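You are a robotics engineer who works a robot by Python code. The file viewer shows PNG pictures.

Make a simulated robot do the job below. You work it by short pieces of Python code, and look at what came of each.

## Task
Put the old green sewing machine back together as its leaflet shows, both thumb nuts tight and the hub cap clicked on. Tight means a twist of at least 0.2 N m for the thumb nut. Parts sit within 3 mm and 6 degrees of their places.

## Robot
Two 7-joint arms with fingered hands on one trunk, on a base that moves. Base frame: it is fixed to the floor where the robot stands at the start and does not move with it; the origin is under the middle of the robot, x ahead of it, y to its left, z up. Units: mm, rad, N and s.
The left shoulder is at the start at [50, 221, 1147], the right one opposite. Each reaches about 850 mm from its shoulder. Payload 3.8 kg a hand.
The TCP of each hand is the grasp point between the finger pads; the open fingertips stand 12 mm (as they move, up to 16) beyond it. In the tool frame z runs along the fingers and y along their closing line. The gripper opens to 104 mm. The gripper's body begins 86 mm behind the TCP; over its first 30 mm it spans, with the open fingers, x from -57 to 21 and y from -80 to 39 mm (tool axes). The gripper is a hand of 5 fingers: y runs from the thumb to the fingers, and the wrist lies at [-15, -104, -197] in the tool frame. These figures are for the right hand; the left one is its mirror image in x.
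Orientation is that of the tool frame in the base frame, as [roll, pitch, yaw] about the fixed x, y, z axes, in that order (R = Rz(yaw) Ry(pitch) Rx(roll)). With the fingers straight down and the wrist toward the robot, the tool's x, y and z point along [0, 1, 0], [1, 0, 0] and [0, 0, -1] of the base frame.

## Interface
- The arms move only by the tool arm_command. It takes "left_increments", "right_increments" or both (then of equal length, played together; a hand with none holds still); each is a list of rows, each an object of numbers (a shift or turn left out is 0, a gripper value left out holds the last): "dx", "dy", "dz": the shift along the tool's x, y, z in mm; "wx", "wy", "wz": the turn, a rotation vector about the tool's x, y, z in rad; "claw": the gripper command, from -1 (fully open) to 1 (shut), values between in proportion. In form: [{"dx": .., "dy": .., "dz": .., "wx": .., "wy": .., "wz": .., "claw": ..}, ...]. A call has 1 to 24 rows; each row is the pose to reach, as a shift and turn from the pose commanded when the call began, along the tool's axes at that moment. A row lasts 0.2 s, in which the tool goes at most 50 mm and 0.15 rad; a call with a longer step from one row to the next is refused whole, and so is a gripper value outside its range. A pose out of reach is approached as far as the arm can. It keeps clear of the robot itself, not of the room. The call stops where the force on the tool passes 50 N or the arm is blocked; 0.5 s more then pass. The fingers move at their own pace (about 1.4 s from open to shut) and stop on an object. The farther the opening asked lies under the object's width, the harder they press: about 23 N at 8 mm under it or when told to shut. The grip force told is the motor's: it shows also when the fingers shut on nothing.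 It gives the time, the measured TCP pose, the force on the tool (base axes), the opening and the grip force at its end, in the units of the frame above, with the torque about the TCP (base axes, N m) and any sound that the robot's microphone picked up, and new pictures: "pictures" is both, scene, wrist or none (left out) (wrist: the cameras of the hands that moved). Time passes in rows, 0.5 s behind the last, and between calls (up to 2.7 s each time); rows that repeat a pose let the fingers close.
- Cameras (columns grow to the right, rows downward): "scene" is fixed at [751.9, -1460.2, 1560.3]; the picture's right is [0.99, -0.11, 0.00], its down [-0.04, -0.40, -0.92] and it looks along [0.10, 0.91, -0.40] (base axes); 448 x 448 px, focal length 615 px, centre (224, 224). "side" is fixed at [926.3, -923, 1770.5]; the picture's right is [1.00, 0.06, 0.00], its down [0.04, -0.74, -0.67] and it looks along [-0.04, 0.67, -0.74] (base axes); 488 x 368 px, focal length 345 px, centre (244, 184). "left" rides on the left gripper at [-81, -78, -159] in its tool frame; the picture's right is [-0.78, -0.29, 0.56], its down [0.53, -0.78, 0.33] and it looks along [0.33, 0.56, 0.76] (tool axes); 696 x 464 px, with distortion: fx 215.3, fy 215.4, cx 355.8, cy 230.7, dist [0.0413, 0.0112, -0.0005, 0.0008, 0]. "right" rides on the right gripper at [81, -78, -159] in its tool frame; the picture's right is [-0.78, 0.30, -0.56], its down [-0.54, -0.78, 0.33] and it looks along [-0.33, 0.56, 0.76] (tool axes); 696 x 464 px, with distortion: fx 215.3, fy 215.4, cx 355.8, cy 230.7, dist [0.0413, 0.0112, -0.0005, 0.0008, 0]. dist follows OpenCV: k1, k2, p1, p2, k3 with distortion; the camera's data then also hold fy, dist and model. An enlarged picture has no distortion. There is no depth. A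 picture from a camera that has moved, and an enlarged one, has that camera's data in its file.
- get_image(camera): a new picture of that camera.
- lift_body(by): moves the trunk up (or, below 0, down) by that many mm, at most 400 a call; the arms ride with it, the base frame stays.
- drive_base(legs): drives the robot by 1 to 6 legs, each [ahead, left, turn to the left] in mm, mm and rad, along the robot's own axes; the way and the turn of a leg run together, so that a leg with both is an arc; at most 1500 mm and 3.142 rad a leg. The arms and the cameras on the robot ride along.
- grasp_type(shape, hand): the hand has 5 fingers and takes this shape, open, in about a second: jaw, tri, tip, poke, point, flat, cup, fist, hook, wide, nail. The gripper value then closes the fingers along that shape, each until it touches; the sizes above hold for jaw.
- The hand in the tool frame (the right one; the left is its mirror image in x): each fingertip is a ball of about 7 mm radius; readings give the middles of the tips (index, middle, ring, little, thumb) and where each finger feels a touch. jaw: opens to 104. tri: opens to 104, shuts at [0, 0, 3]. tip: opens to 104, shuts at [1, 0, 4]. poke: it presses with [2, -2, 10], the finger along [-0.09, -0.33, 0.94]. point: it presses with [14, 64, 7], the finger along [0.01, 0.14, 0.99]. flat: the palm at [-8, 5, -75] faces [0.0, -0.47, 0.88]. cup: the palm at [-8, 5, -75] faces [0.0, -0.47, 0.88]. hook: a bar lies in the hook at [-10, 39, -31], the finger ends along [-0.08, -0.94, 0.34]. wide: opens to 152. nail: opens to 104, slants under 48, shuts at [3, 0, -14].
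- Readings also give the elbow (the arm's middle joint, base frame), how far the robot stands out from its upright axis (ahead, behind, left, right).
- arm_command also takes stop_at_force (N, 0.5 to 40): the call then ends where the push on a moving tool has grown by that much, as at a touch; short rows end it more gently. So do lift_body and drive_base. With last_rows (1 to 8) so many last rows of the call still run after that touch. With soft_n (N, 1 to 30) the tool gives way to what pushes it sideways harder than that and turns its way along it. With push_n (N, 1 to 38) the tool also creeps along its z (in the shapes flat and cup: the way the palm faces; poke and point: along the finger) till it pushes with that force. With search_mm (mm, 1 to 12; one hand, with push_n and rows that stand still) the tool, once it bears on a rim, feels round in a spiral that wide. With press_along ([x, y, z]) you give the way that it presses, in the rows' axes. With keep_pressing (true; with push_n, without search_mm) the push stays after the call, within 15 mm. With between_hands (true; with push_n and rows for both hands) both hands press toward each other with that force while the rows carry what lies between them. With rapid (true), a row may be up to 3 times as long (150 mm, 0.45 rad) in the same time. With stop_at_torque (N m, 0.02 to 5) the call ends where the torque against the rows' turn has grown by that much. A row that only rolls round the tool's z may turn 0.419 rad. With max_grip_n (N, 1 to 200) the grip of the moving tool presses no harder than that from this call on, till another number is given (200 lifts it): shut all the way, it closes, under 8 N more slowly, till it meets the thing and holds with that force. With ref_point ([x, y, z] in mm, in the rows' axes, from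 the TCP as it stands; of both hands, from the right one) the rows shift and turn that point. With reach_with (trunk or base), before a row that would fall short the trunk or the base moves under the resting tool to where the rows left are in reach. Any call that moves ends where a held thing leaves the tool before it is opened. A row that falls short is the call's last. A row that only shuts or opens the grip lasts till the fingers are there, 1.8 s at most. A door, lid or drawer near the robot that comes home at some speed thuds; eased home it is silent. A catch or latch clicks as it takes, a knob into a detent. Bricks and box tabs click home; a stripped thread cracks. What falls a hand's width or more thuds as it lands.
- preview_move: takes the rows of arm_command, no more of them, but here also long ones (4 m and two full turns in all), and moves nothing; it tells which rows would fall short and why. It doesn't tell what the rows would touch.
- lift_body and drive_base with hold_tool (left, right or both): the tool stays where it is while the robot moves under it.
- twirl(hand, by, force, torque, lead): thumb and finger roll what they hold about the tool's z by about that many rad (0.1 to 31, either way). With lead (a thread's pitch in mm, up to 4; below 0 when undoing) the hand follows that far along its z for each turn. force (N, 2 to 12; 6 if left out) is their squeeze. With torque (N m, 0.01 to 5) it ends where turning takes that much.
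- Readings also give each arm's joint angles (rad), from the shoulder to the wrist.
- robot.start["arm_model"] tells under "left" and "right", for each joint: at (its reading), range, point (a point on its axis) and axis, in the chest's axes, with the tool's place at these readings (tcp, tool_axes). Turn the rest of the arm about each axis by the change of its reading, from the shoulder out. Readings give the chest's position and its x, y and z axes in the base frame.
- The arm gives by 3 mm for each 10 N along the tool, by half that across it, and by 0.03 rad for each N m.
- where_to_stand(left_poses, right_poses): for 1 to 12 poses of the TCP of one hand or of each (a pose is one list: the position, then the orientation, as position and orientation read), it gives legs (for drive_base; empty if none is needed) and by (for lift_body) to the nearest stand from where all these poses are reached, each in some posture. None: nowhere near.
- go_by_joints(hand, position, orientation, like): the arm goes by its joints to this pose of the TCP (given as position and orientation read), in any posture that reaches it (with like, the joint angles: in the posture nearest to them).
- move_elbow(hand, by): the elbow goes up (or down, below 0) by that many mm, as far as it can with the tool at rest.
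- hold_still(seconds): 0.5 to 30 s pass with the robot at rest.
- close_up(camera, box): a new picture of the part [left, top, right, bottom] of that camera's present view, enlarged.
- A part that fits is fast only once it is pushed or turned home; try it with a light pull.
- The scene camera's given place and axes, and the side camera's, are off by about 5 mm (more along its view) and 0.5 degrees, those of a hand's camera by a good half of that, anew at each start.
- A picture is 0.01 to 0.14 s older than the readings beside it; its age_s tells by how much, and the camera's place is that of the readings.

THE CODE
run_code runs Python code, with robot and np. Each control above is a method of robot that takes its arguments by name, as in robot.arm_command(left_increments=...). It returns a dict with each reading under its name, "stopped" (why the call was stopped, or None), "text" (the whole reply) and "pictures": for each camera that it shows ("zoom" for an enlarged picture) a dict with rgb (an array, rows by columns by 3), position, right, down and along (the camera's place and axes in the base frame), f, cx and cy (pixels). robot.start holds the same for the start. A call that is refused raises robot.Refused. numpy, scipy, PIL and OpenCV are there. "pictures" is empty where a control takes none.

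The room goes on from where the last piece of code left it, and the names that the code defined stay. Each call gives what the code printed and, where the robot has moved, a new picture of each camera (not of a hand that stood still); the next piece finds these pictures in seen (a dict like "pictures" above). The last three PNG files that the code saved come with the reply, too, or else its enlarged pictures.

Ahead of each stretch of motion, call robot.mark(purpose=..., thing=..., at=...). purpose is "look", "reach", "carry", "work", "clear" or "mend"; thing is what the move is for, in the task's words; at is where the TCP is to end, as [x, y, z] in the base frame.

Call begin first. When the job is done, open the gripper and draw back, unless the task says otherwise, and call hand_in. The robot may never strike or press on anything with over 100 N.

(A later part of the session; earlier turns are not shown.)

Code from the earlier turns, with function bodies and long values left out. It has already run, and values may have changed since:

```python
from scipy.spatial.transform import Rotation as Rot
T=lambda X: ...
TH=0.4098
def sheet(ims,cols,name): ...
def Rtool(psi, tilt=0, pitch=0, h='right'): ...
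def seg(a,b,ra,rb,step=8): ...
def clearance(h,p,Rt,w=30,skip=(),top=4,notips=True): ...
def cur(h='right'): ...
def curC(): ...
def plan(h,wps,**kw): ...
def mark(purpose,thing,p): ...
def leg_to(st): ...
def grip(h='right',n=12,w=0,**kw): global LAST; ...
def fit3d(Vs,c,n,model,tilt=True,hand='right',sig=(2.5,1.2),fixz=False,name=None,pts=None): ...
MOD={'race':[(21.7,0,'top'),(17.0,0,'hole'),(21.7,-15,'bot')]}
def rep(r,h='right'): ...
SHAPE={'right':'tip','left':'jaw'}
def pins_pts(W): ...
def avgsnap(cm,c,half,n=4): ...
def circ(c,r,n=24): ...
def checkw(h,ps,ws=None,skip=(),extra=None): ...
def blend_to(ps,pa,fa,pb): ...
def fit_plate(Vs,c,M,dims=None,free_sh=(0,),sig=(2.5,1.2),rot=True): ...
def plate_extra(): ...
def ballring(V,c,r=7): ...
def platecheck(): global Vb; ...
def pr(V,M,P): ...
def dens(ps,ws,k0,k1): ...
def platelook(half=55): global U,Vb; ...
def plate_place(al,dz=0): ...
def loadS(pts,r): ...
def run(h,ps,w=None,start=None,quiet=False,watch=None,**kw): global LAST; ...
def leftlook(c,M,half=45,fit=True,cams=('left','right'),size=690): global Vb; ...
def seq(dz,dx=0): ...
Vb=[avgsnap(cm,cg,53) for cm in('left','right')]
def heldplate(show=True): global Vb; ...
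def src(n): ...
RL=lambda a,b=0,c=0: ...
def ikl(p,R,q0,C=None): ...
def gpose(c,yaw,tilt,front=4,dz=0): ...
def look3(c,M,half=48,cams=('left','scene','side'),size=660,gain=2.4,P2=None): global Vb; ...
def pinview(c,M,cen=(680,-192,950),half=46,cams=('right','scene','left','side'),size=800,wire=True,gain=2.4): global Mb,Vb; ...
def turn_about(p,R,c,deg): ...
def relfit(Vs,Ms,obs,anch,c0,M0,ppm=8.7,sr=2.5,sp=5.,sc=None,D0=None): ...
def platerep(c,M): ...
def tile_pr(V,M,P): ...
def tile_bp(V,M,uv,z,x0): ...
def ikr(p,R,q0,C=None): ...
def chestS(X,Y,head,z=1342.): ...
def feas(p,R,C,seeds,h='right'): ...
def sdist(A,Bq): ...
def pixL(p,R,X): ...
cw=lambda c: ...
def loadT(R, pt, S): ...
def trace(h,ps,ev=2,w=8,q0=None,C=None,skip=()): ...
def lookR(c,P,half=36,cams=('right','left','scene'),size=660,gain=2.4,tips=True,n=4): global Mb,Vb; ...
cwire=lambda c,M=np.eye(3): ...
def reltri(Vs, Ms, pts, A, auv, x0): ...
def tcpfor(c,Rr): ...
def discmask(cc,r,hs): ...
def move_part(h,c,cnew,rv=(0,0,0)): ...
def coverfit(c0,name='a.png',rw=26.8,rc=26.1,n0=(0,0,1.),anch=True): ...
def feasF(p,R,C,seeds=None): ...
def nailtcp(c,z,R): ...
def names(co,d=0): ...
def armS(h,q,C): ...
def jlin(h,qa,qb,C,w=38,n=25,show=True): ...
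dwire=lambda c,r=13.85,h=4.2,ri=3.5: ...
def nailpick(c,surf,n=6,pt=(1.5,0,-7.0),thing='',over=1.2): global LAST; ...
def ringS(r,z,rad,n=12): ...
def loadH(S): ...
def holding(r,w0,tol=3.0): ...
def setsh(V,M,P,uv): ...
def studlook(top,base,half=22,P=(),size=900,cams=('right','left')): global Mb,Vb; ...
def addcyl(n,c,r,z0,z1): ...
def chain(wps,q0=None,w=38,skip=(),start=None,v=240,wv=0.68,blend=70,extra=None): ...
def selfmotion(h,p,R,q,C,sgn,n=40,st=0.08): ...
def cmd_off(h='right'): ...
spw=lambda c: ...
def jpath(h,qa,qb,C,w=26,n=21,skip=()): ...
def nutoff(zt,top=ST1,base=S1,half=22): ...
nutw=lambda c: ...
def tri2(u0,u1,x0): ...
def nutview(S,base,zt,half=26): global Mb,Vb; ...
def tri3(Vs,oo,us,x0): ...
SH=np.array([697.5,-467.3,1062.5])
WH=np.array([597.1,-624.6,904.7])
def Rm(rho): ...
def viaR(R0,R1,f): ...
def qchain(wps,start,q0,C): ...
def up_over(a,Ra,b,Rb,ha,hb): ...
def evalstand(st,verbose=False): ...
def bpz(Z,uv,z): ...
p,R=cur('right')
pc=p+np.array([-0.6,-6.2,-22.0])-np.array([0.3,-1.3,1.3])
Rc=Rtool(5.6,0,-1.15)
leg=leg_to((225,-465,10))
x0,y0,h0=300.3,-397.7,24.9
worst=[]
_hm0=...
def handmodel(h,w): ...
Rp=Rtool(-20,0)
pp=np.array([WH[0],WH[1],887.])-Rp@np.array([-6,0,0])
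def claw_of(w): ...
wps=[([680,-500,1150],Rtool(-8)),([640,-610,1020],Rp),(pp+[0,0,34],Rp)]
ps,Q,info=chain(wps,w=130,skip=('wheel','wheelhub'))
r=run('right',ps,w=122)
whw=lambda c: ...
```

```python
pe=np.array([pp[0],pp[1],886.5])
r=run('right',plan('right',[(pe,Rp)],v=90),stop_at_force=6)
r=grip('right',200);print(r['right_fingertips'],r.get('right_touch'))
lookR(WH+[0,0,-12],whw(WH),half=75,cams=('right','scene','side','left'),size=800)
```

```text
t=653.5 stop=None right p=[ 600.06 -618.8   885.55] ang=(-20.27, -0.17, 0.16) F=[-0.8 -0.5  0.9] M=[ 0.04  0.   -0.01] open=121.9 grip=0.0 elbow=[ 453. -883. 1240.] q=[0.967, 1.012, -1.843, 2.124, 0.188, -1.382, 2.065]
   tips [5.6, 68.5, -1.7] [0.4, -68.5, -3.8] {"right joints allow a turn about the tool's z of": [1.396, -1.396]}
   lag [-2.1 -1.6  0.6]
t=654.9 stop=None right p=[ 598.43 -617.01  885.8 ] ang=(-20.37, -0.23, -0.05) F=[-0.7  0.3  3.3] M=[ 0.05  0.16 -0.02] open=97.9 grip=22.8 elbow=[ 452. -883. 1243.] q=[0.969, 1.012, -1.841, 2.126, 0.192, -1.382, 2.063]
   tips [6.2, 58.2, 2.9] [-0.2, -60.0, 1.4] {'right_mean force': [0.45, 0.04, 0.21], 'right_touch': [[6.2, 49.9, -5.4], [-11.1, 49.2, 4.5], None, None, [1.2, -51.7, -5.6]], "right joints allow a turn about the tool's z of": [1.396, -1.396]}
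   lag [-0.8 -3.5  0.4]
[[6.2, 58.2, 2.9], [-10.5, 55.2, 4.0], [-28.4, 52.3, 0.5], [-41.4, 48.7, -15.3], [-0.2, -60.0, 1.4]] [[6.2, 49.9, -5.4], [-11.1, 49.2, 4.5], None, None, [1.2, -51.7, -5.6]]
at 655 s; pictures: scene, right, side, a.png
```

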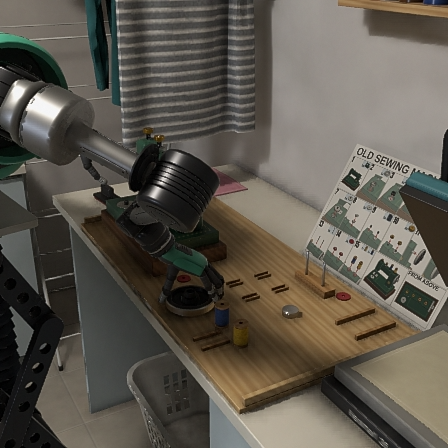

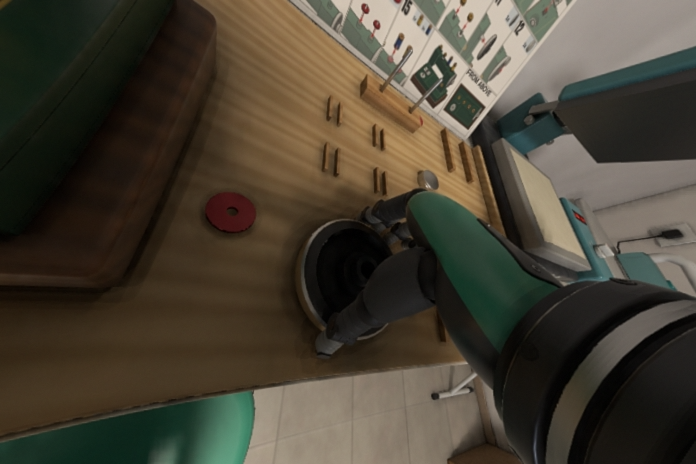

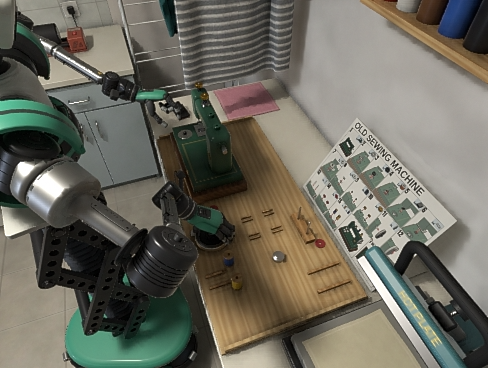

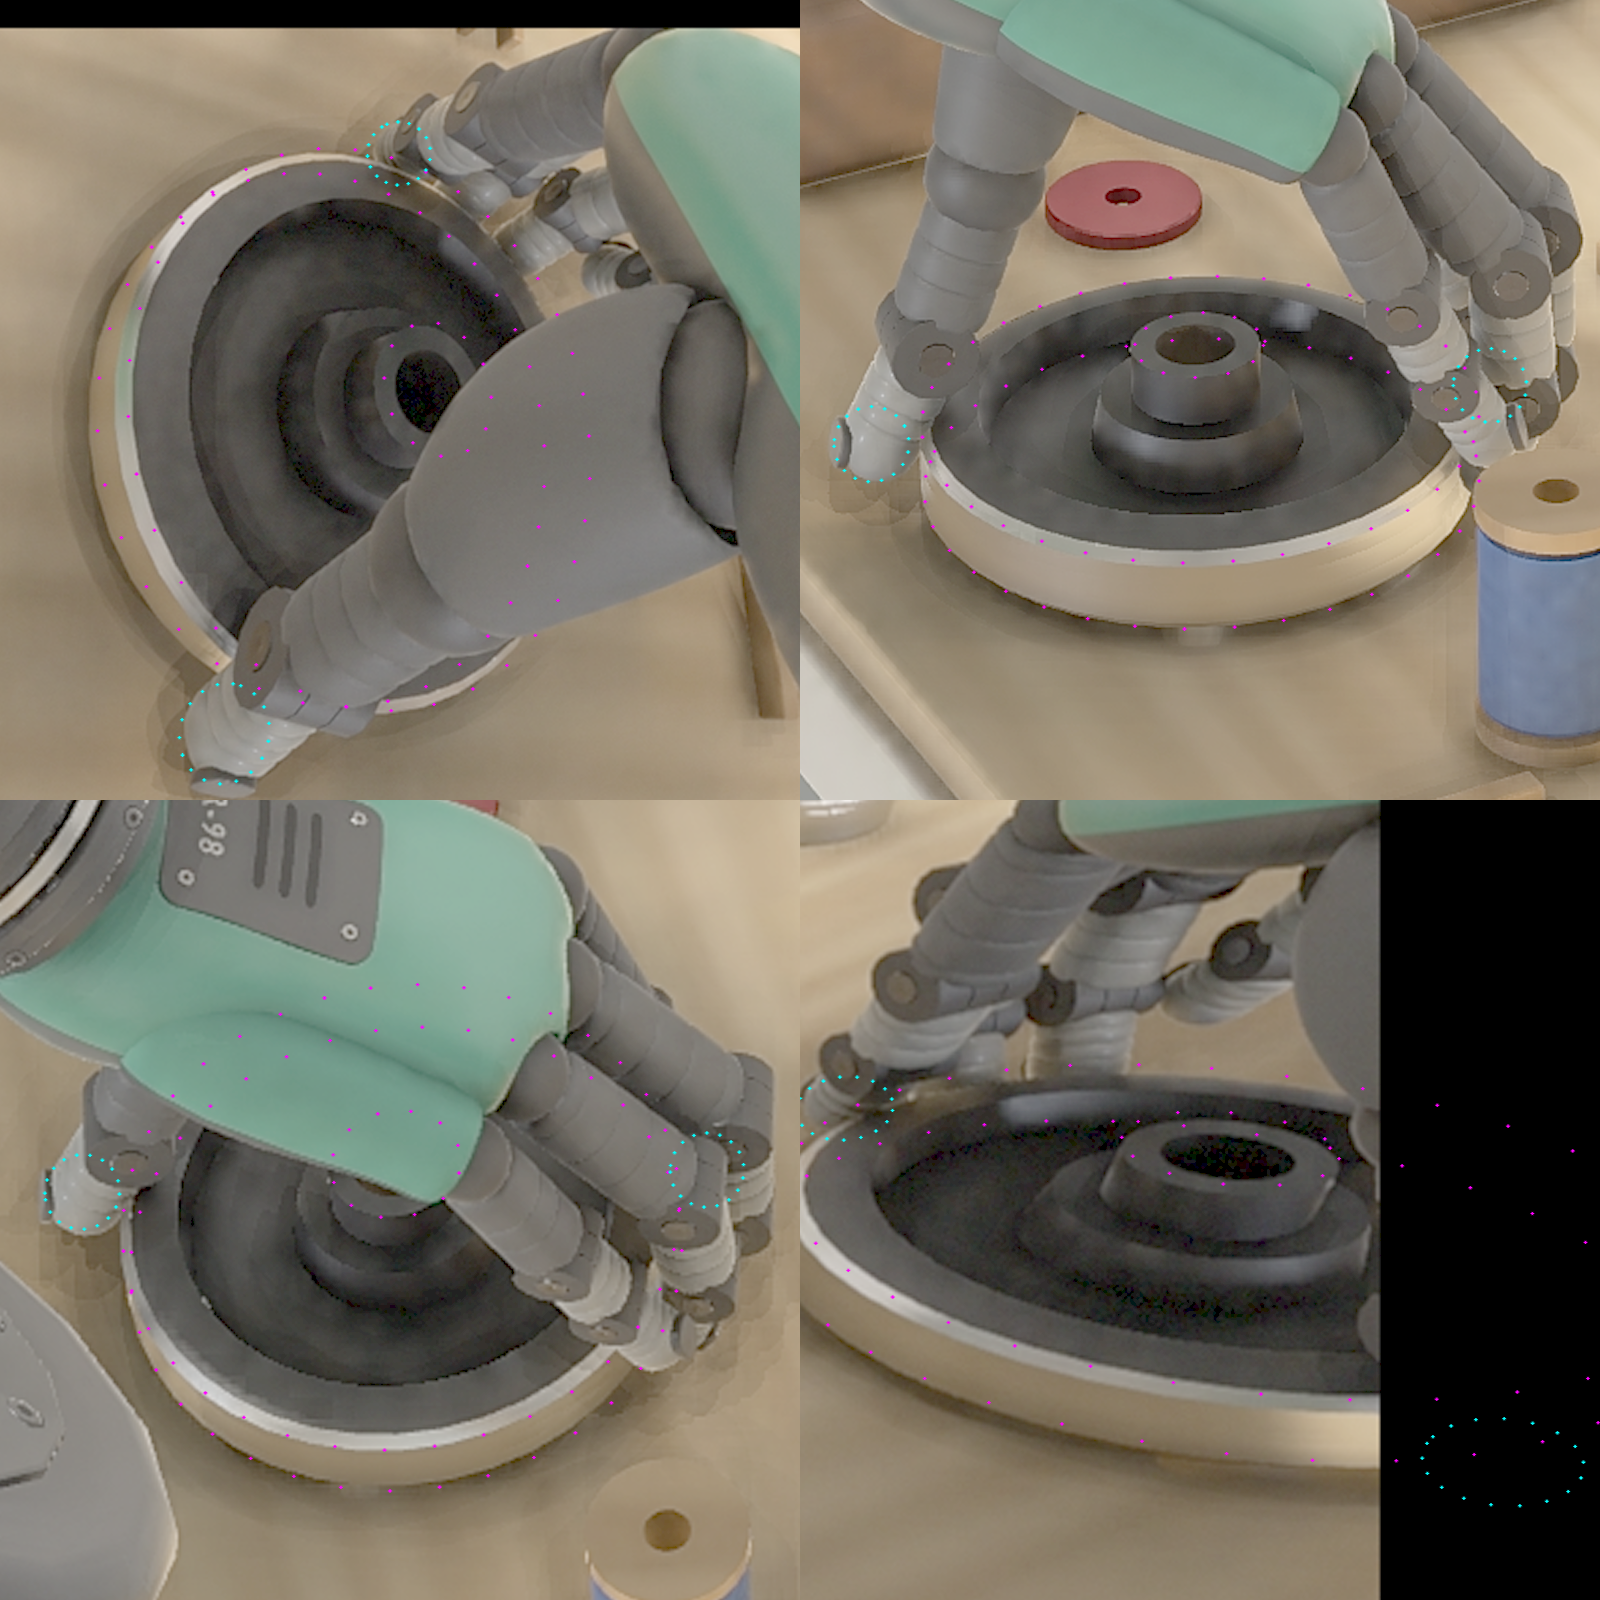

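```python
mark('mend','handwheel',WH+[0,0,0])
r=robot.arm_command(right_increments=[{'claw':claw_of(122)}]);LAST=r;rep(r,'right')
r=run('right',plan('right',[([WH[0],WH[1],923.],Rp)],v=120))
r=robot.grasp_type(shape='tri',hand='right');LAST=r;SHAPE['right']='tri';rep(r,'right')
lookR(WH+[0,0,-4],whw(WH),half=45,cams=('right','scene','side'),size=640)
```

```text
t=656.5 stop=None right p=[ 598.18 -618.18  886.36] ang=(-20.31, -0.2, 0.12) F=[ 0.2 -0.8 -0.6] M=[-0.01  0.   -0.01] open=122.7 grip=0.2 elbow=[ 454. -884. 1242.] q=[0.967, 1.012, -1.843, 2.124, 0.188, -1.382, 2.065]
   tips [5.8, 67.4, -3.1] [0.4, -68.5, -4.2] {'right_mean force': [-0.12, 0.35, 0.78], "right joints allow a turn about the tool's z of": [1.396, -1.396]}
   lag [-0.5 -2.1 -0.4]
t=657.8 stop=None right p=[ 597.8  -624.63  920.98] ang=(-19.71, -0.32, -0.33) F=[ 0.2  0.1 -0.1] M=[ 0.    0.01 -0.02] open=122.5 grip=0.2 elbow=[ 452. -901. 1260.] q=[1.044, 1.096, -1.843, 2.236, 0.248, -1.403, 2.018]
   tips [5.8, 67.4, -3.1] [0.4, -68.5, -4.2] {"right joints allow a turn about the tool's z of": [1.396, -1.222]}
   lag [-1.7 -2.2  1.5]
t=658.7 stop=None right p=[ 597.81 -624.53  920.92] ang=(-19.73, -0.3, -0.33) F=[ 0.4 -0.5 -0.3] M=[-0.03 -0.02  0.01] open=101.7 grip=0.0 elbow=[ 452. -901. 1260.] q=[1.044, 1.096, -1.843, 2.236, 0.25, -1.405, 2.018]
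   tips [8.5, 58.5, 2.7] [-0.1, -60.2, 2.4] {}
   lag [-1.6 -2.7  1.9]
at 659 s; pictures: scene, right, side, a.png
```

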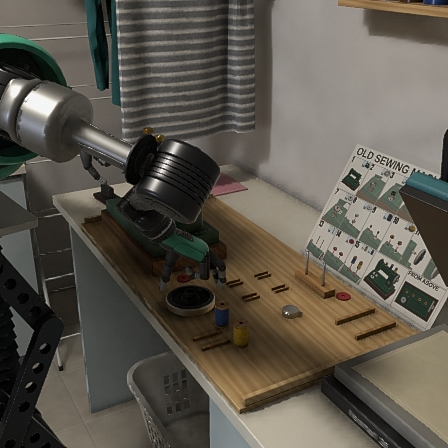

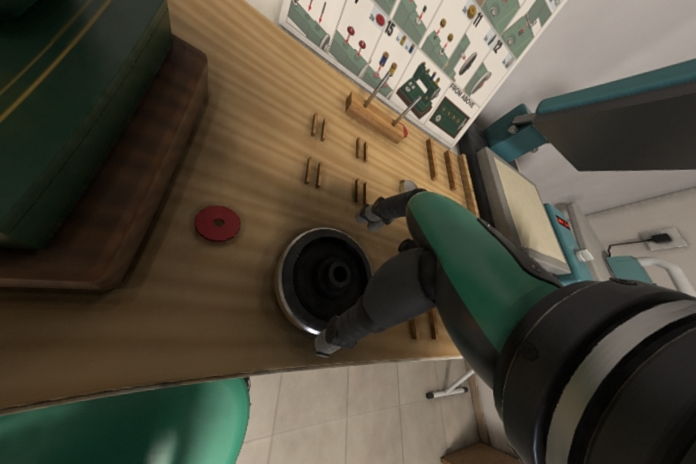

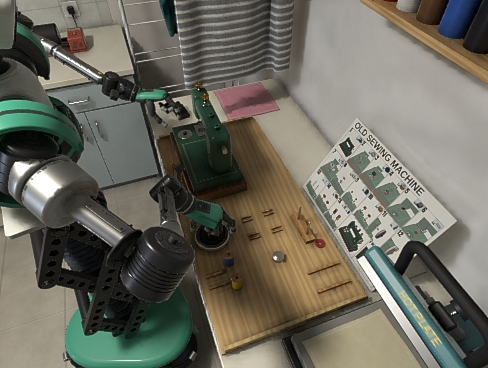

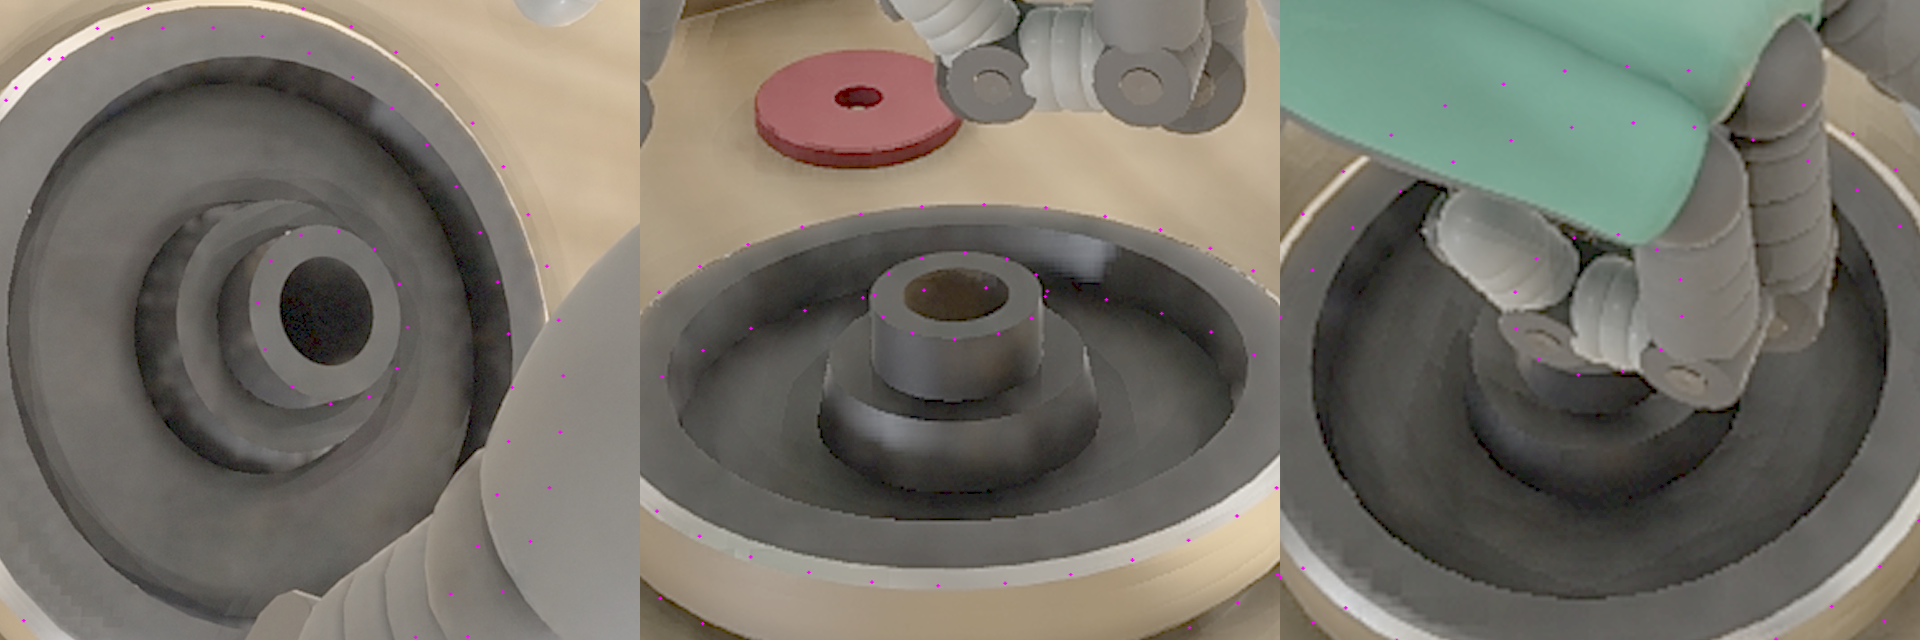

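```python
p,R=cur('right')
h0=tile_bp(Vb[0],Mb[0],(326,313),904.7,WH);print(h0.round(1),(R.T@(h0-p)).round(1))
pe=np.array([h0[0],h0[1],905.3])-Rp@np.array([-0.5,-1.0,0])
mark('reach','handwheel',pe)
ps=[(p+(pe-p)*f,Rp) for f in (0.1,0.3,0.55,0.8,0.95,1)]
r=run('right',ps,w=36,stop_at_force=5);print(r['right_fingertips'])
lookR(WH+[0,0,-4],whw(WH),half=36,cams=('right','scene','left'),size=640)
p,R=cur('right');print([tile_pr(Vb[0],Mb[0],p+R@np.array([x,y,-(904.7-p[2])])).round(0) for x,y in ((0,0),(1,0),(0,1))])
```

```text
[ 597.2 -623.3  904.7] [ 0.9 -0.9 16.2]
t=660.4 stop=None right p=[ 599.12 -622.1   905.04] ang=(-20.35, 0.29, -0.03) F=[ 0.1 -0.5 -0.3] M=[0.01 0.01 0.  ] open=35.1 grip=0.0 elbow=[ 450. -890. 1252.] q=[1.016, 1.054, -1.847, 2.185, 0.227, -1.407, 2.037]
   tips [9.3, 23.7, 4.4] [0.0, -26.3, 3.2] {"right joints allow a turn about the tool's z of": [1.396, -1.396]}
   lag [-2.1 -3.3  2.1]
[[9.3, 23.7, 4.4], [-8.8, 24.0, 4.2], [-25.8, -6.6, -55.0], [-35.8, -8.2, -62.0], [0.0, -26.3, 3.2]]
[array([321., 292.]), array([314., 288.]), array([324., 285.])]
at 660 s; pictures: scene, right, side, a.png
```

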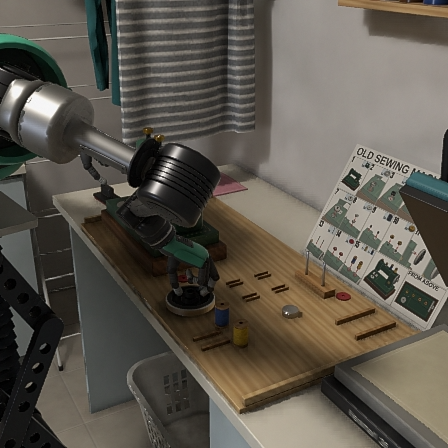

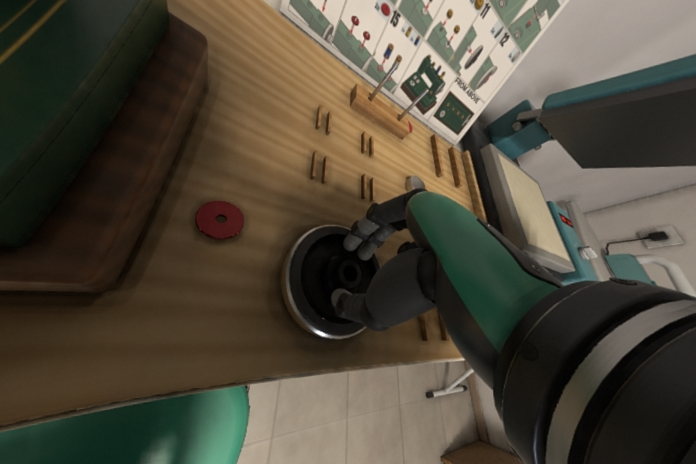

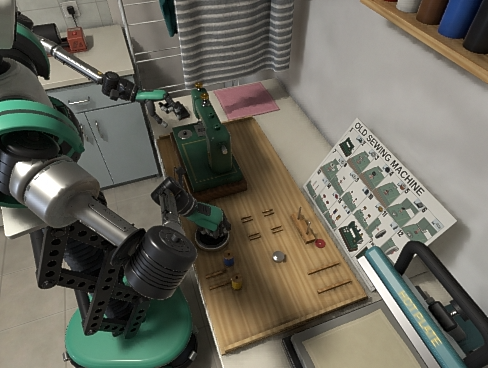

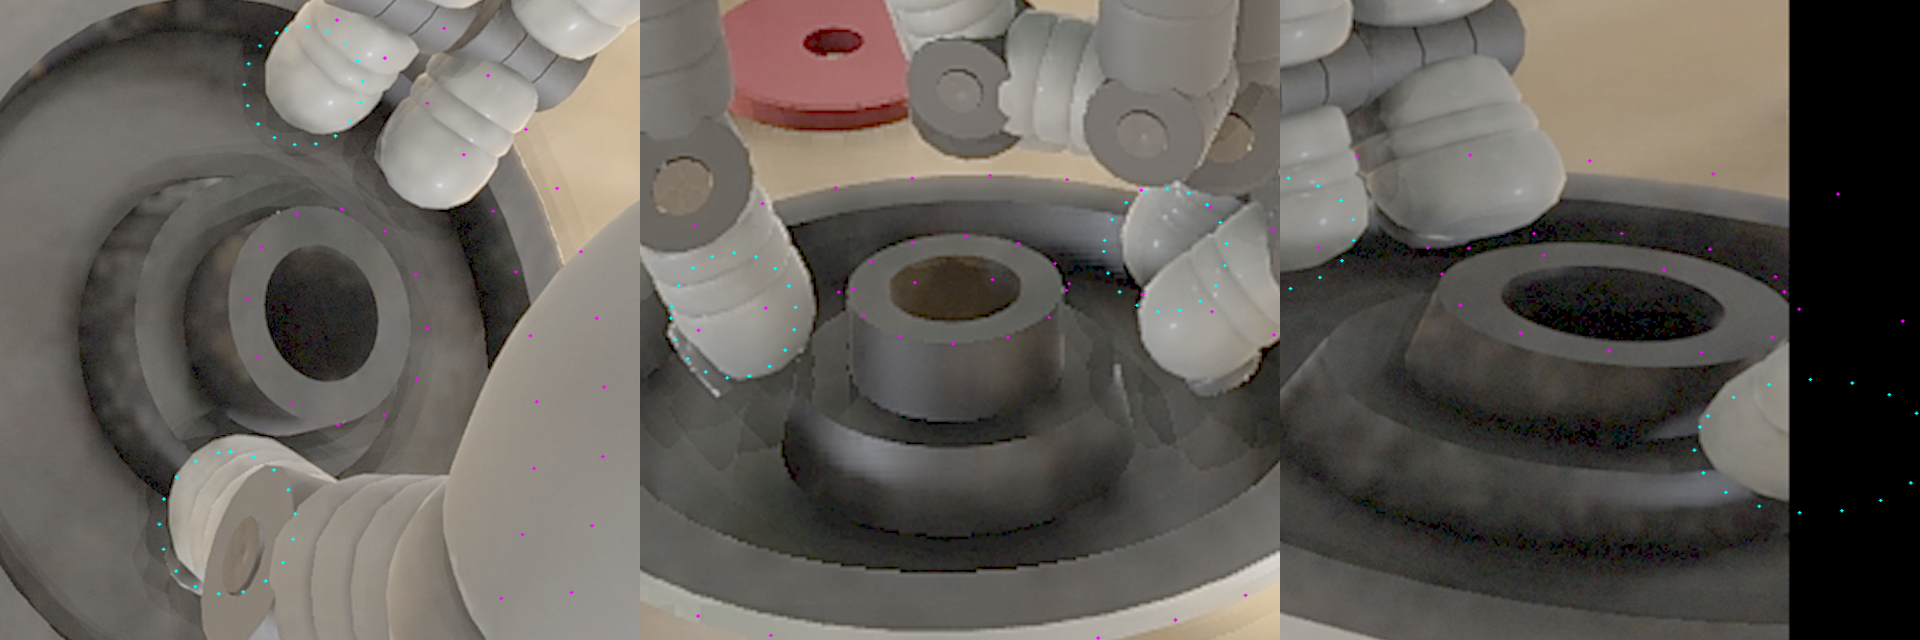

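```python
r=grip('right',200);print(r['right_fingertips'])
p,R=cur('right')
t=r.get('right_touch')
if t and t[0] and t[1] and t[4] and max(t[0][2],t[1][2],t[4][2])<7.5:
    mark('carry','handwheel',SH+[0,-3,0])
    ps=[(p+[0,0,d],R) for d in (2,6,11,15,17,17.5,17.5)]
    r=run('right',ps);print(r['right_fingertips'])
p,R=cur('right')
lookR(p+[0,0,-12],whw(p+R@np.array([-1,-2,0.3])),half=66,cams=('right','scene','side','left'),size=750)
```

```text
t=662.5 stop=None right p=[ 598.82 -622.51  905.13] ang=(-20.36, 0.32, 0.01) F=[ 0.6  1.6 -0.8] M=[-0.04 -0.02 -0.02] open=12.1 grip=15.8 elbow=[ 450. -890. 1252.] q=[1.016, 1.056, -1.847, 2.187, 0.225, -1.407, 2.039]
   tips [8.7, 9.7, 3.6] [1.2, -17.8, 2.6] {'right_mean force': [-0.12, 0.33, 0.2], 'right_touch': [[7.4, 6.3, 4.1], [-6.9, 8.2, 4.2], None, None, [1.0, -13.5, 3.1]], "right joints allow a turn about the tool's z of": [1.396, -1.396]}
   lag [-1.9 -2.6  1.4]
[[8.7, 9.7, 3.6], [-9.7, 12.6, 3.6], [-24.8, -7.5, -62.3], [-36.8, -8.1, -68.4], [1.2, -17.8, 2.6]]
t=664.0 stop=None right p=[ 596.98 -623.45  923.92] ang=(-20.28, 0.28, 0.04) F=[ 0.5  0.4 -5. ] M=[ 0.01 -0.03 -0.01] open=11.0 grip=22.7 elbow=[ 450. -902. 1258.] q=[1.033, 1.086, -1.824, 2.238, 0.253, -1.435, 2.014]
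   tips [8.5, 10.5, 3.5] [-2.0, -17.3, 1.3] {'right_touch': [[5.6, 7.0, 4.9], [-6.8, 8.7, 3.1], None, None, [-2.0, -13.3, 3.8]], "right joints allow a turn about the tool's z of": [1.222, -1.222]}
   lag [-0.1 -2.2  0.8]
[[8.5, 10.5, 3.5], [-9.4, 11.7, 3.7], [-25.3, -4.0, -65.8], [-37.0, -6.1, -70.8], [-2.0, -17.3, 1.3]]
at 664 s; pictures: scene, right, side, a.png
```

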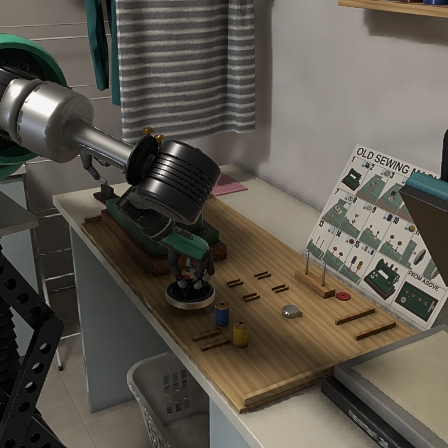

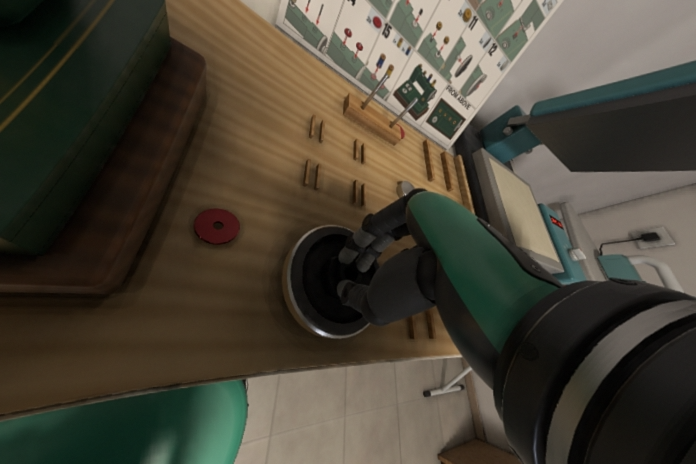

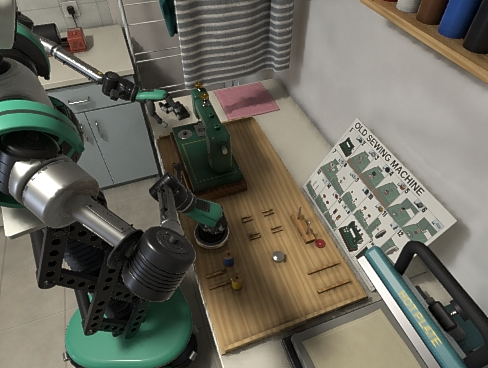

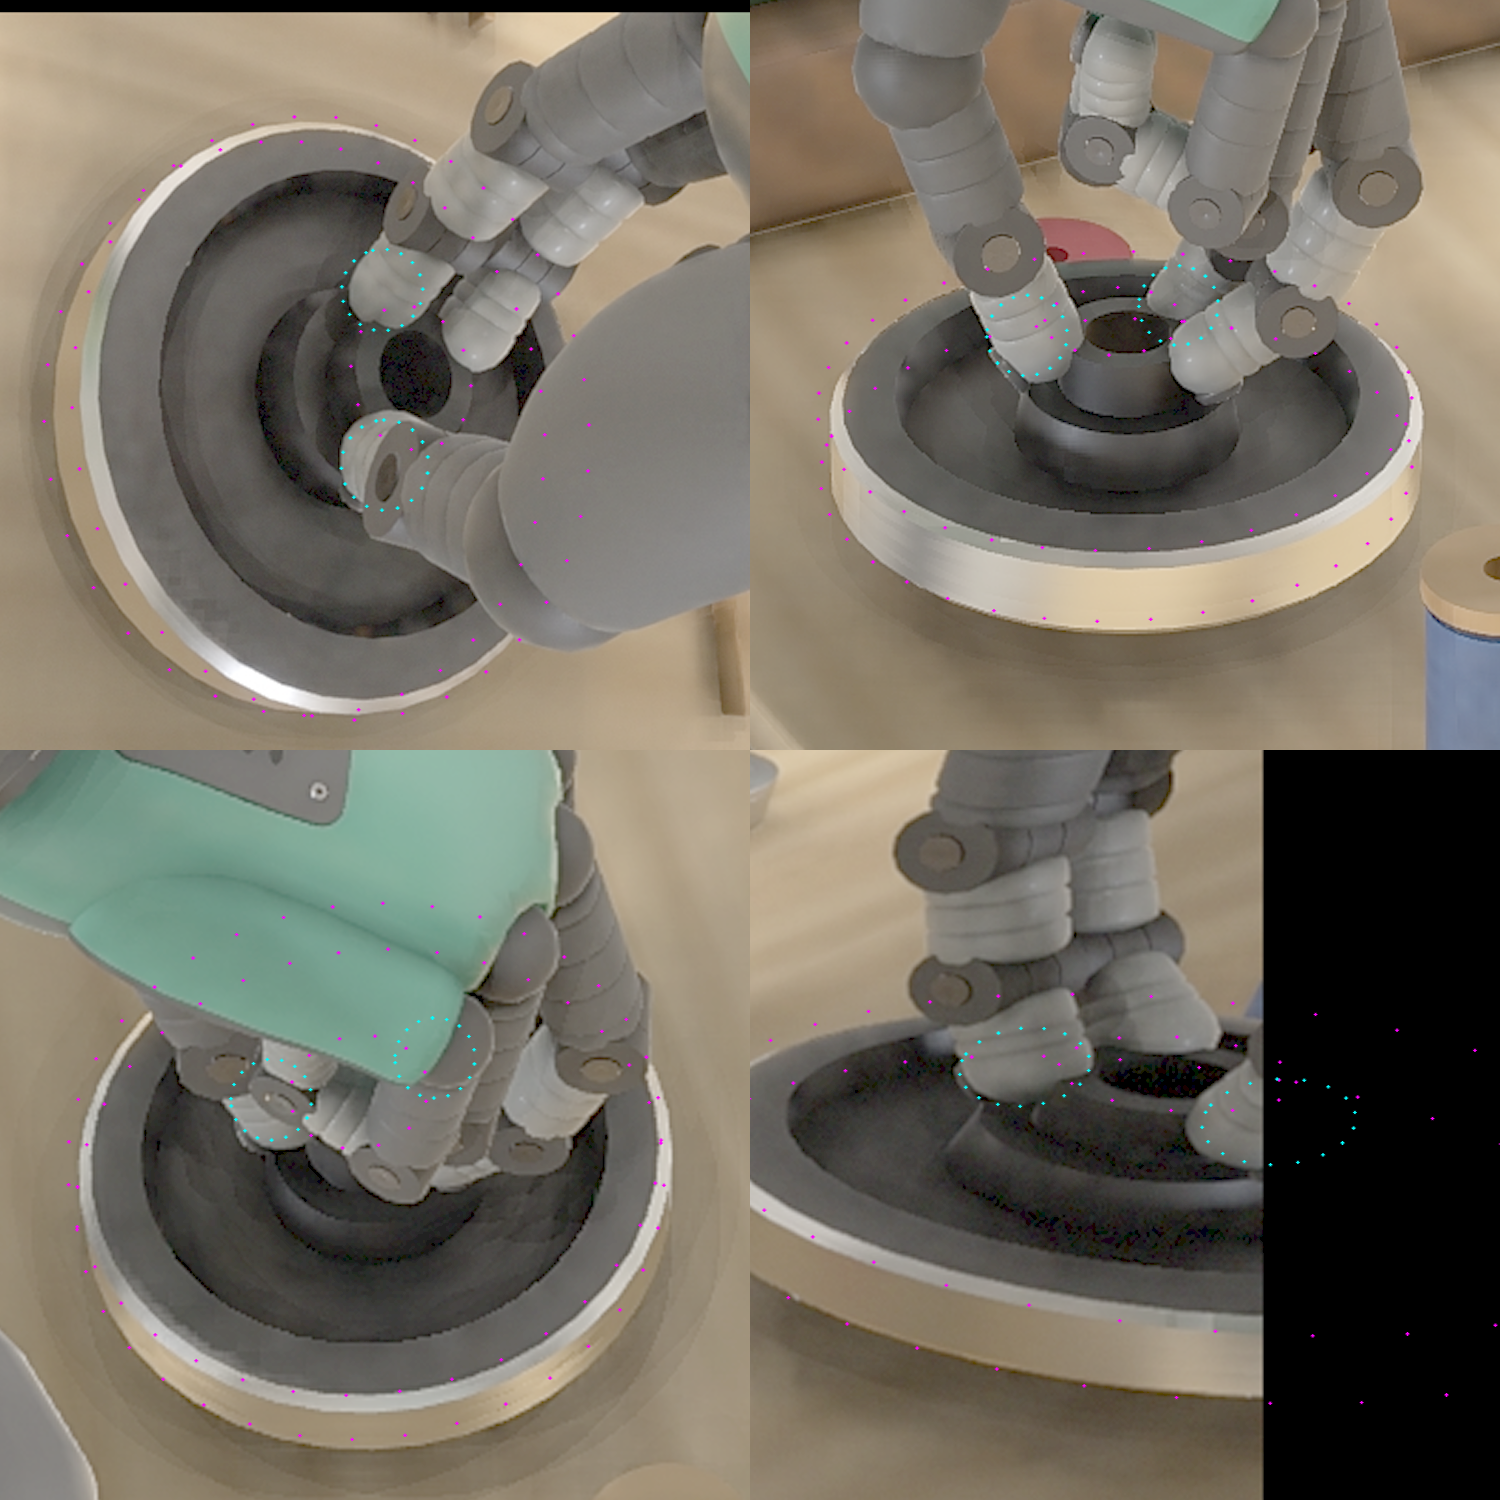

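```python
print(MOD['disc'],MOD['bobbin']);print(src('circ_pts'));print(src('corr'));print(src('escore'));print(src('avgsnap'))
p,R=cur('right')
lookR(p+[0,0,-4],np.zeros((0,3)),half=26,cams=('scene','right'),size=800,gain=2.8)
```

```text
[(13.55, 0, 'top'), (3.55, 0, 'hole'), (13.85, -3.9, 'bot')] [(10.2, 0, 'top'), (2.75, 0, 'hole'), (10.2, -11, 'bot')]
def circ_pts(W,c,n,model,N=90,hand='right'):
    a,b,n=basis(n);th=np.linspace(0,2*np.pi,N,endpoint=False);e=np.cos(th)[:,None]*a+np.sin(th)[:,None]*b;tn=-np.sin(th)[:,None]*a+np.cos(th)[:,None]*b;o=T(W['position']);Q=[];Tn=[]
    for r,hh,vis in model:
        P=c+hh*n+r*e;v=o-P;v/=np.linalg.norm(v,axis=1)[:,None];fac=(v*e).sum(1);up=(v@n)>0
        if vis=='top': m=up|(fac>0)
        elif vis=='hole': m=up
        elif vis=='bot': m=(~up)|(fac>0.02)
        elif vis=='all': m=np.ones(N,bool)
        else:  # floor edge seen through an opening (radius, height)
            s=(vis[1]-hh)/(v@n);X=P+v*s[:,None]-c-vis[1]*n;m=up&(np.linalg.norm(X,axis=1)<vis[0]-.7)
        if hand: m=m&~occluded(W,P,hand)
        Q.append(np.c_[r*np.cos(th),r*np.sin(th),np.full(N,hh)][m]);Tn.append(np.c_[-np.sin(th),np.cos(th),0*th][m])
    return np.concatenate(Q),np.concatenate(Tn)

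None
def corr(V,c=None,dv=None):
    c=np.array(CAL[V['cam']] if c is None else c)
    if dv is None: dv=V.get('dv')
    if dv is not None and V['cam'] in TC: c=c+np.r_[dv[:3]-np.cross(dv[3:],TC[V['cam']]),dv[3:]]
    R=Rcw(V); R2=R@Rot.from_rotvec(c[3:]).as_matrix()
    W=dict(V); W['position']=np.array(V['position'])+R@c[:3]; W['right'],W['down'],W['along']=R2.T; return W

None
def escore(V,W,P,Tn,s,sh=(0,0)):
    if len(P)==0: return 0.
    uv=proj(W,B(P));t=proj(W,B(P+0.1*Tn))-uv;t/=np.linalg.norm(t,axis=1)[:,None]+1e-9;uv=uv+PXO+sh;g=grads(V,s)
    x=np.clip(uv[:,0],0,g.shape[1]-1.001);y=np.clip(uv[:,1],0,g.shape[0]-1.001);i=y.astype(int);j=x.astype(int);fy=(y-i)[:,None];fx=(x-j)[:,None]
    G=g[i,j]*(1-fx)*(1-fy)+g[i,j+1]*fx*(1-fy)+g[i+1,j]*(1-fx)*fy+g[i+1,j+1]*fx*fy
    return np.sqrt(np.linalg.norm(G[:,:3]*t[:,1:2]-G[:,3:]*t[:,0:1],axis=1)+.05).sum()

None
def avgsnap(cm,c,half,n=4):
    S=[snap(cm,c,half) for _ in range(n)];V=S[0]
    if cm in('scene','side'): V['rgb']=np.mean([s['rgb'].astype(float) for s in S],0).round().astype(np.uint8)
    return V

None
at 664 s; pictures: a.png
```

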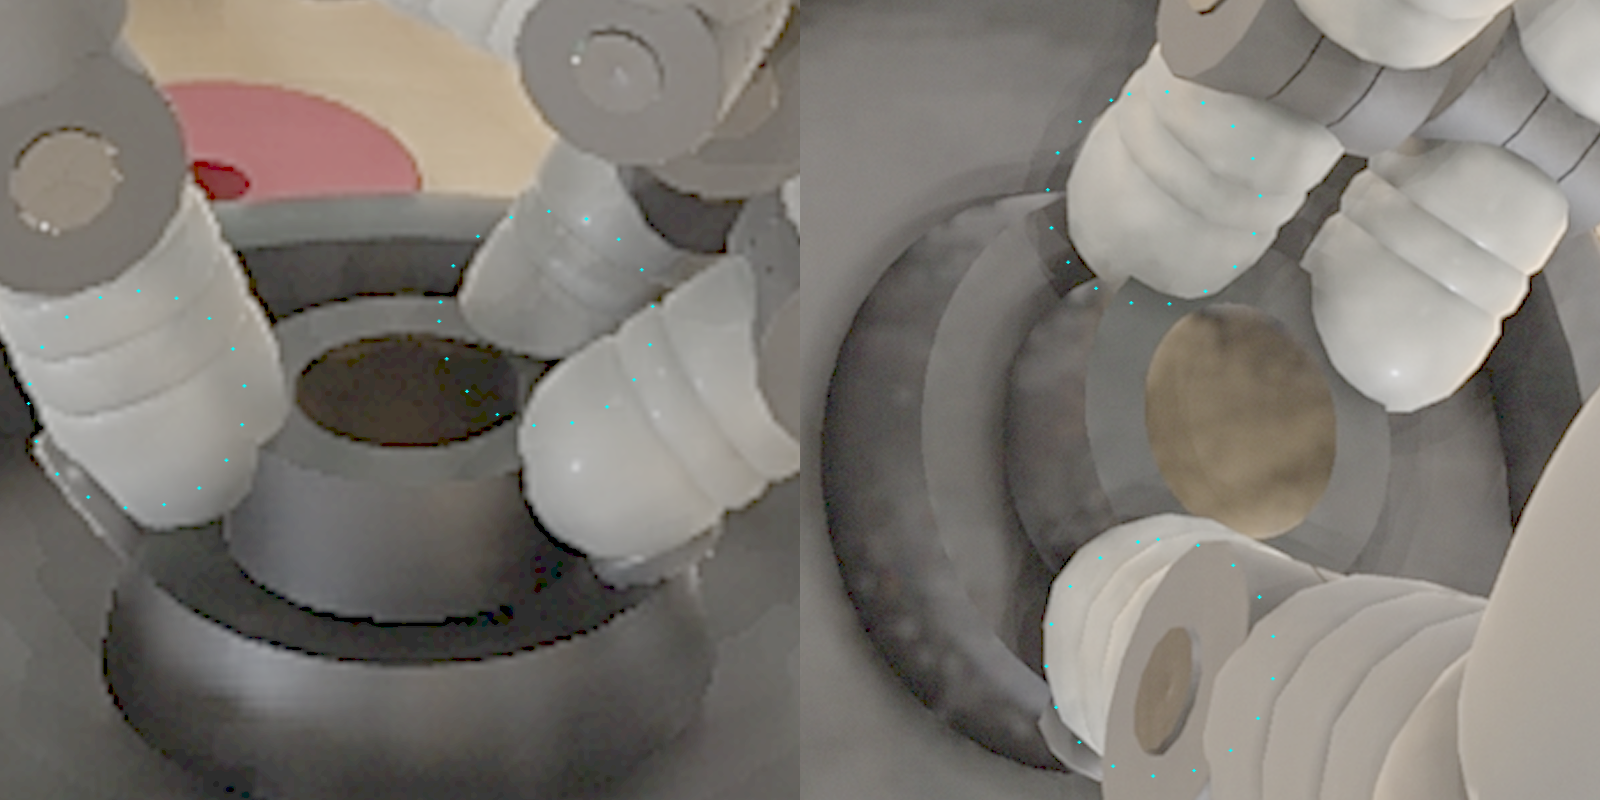

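```python
MOD['wheel']=[(7.5,0,'hole'),(12,0,'top'),(41,-12.1,'hole'),(50.1,-12.1,'hole'),(52.25,-15,'top')]
p,R=cur('right')
c0=p+R@np.array([-1,-2,1.0])
Vr=avgsnap('right',c0+[0,0,-12],75);Vs_=avgsnap('scene',c0+[0,0,-12],66);Vd=avgsnap('side',c0+[0,0,-12],66)
res={}
for nm_,Vs in (('right',[Vr]),('fixed',[Vs_,Vd])):
    c,n,ims=fit3d(Vs,c0,np.array([0,0,1.]),MOD['wheel'],sig=(3,1.5,1.0));res[nm_]=ims
    print(nm_,c.round(1),'tool',(R.T@(c-p)).round(1),'n tool',np.degrees(R.T@n).round(1)[:2],'n',np.degrees(n).round(1)[:2])
sheet(res['right']+res['fixed'],3,'a.png')
```

```text
right [ 595.7 -625.6  921.2] tool [-2.5 -0.4  2.7] n tool [-0.4  1.1] n [ 1.  -0.5]
fixed [ 596.3 -626.3  922.1] tool [-2.9  0.4  1.8] n tool [-1.4  2. ] n [ 1.4 -1.7]
at 664 s; pictures: none, as the robot has not moved
```

```python
p,R=cur('right')
mark('mend','handwheel',p+[0,0,-28])
ps=[(p+[0,0,-d],R) for d in (3,8,12,14.5,16,17,18,19,20)]
r=run('right',ps,stop_at_force=4)
r=robot.arm_command(right_increments=[{'claw':claw_of(41)}]);LAST=r;rep(r,'right');print(r['right_fingertips'])
lookR(WH+[0,0,-8],whw(WH),half=45,cams=('right','scene','left'),size=640)
p,R=cur('right');print([tile_pr(Vb[0],Mb[0],p+R@np.array([x,y,-(904.7-p[2])])).round(0) for x,y in ((0,0),(1,0),(0,1))])
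```

```text
t=666.7 stop=stopped in row 9 (right hand): the force on the tool changed by as much as was asked; the commanded pose now lies on the row's line, as far along as the tool got right p=[ 597.14 -625.32  906.28] ang=(-20.38, 0.36, 0.01) F=[ 0.1  0.1 -4.7] M=[-0.01 -0.02  0.01] open=11.0 grip=23.0 elbow=[ 452. -893. 1256.] q=[1.0, 1.059, -1.831, 2.19, 0.222, -1.41, 2.032]
   tips [9.3, 10.4, 4.3] [0.3, -18.3, 2.3] {'right_touch': [[6.4, 6.8, 3.6], [-6.1, 9.1, 4.8], None, None, [-0.9, -12.8, 1.8]], "right joints allow a turn about the tool's z of": [1.396, -1.222], 'stopped in row 9 (right hand)': "the force on the tool changed by as much as was asked; the commanded pose now lies on the row's line, as far along as the tool got"}
   lag [-0.3 -0.3 -0.3]
t=668.4 stop=None right p=[ 597.13 -625.19  906.04] ang=(-20.39, 0.35, -0.01) F=[-0.7 -0.4  0.8] M=[ 0.   -0.02 -0.02] open=40.8 grip=0.0 elbow=[ 452. -893. 1256.] q=[1.0, 1.059, -1.831, 2.189, 0.222, -1.408, 2.032]
   tips [9.3, 26.3, 3.8] [0.1, -28.7, 2.9] {'right_mean force': [-0.08, -0.14, -0.64], "right joints allow a turn about the tool's z of": [1.396, -1.222]}
   lag [-0.1 -0.3 -0.4]
[[9.3, 26.3, 3.8], [-8.8, 28.1, 3.6], [-25.6, -7.5, -55.6], [-36.0, -7.7, -62.9], [0.1, -28.7, 2.9]]
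[array([355., 310.]), array([349., 306.]), array([357., 303.])]
at 668 s; pictures: scene, right, side, a.png
```

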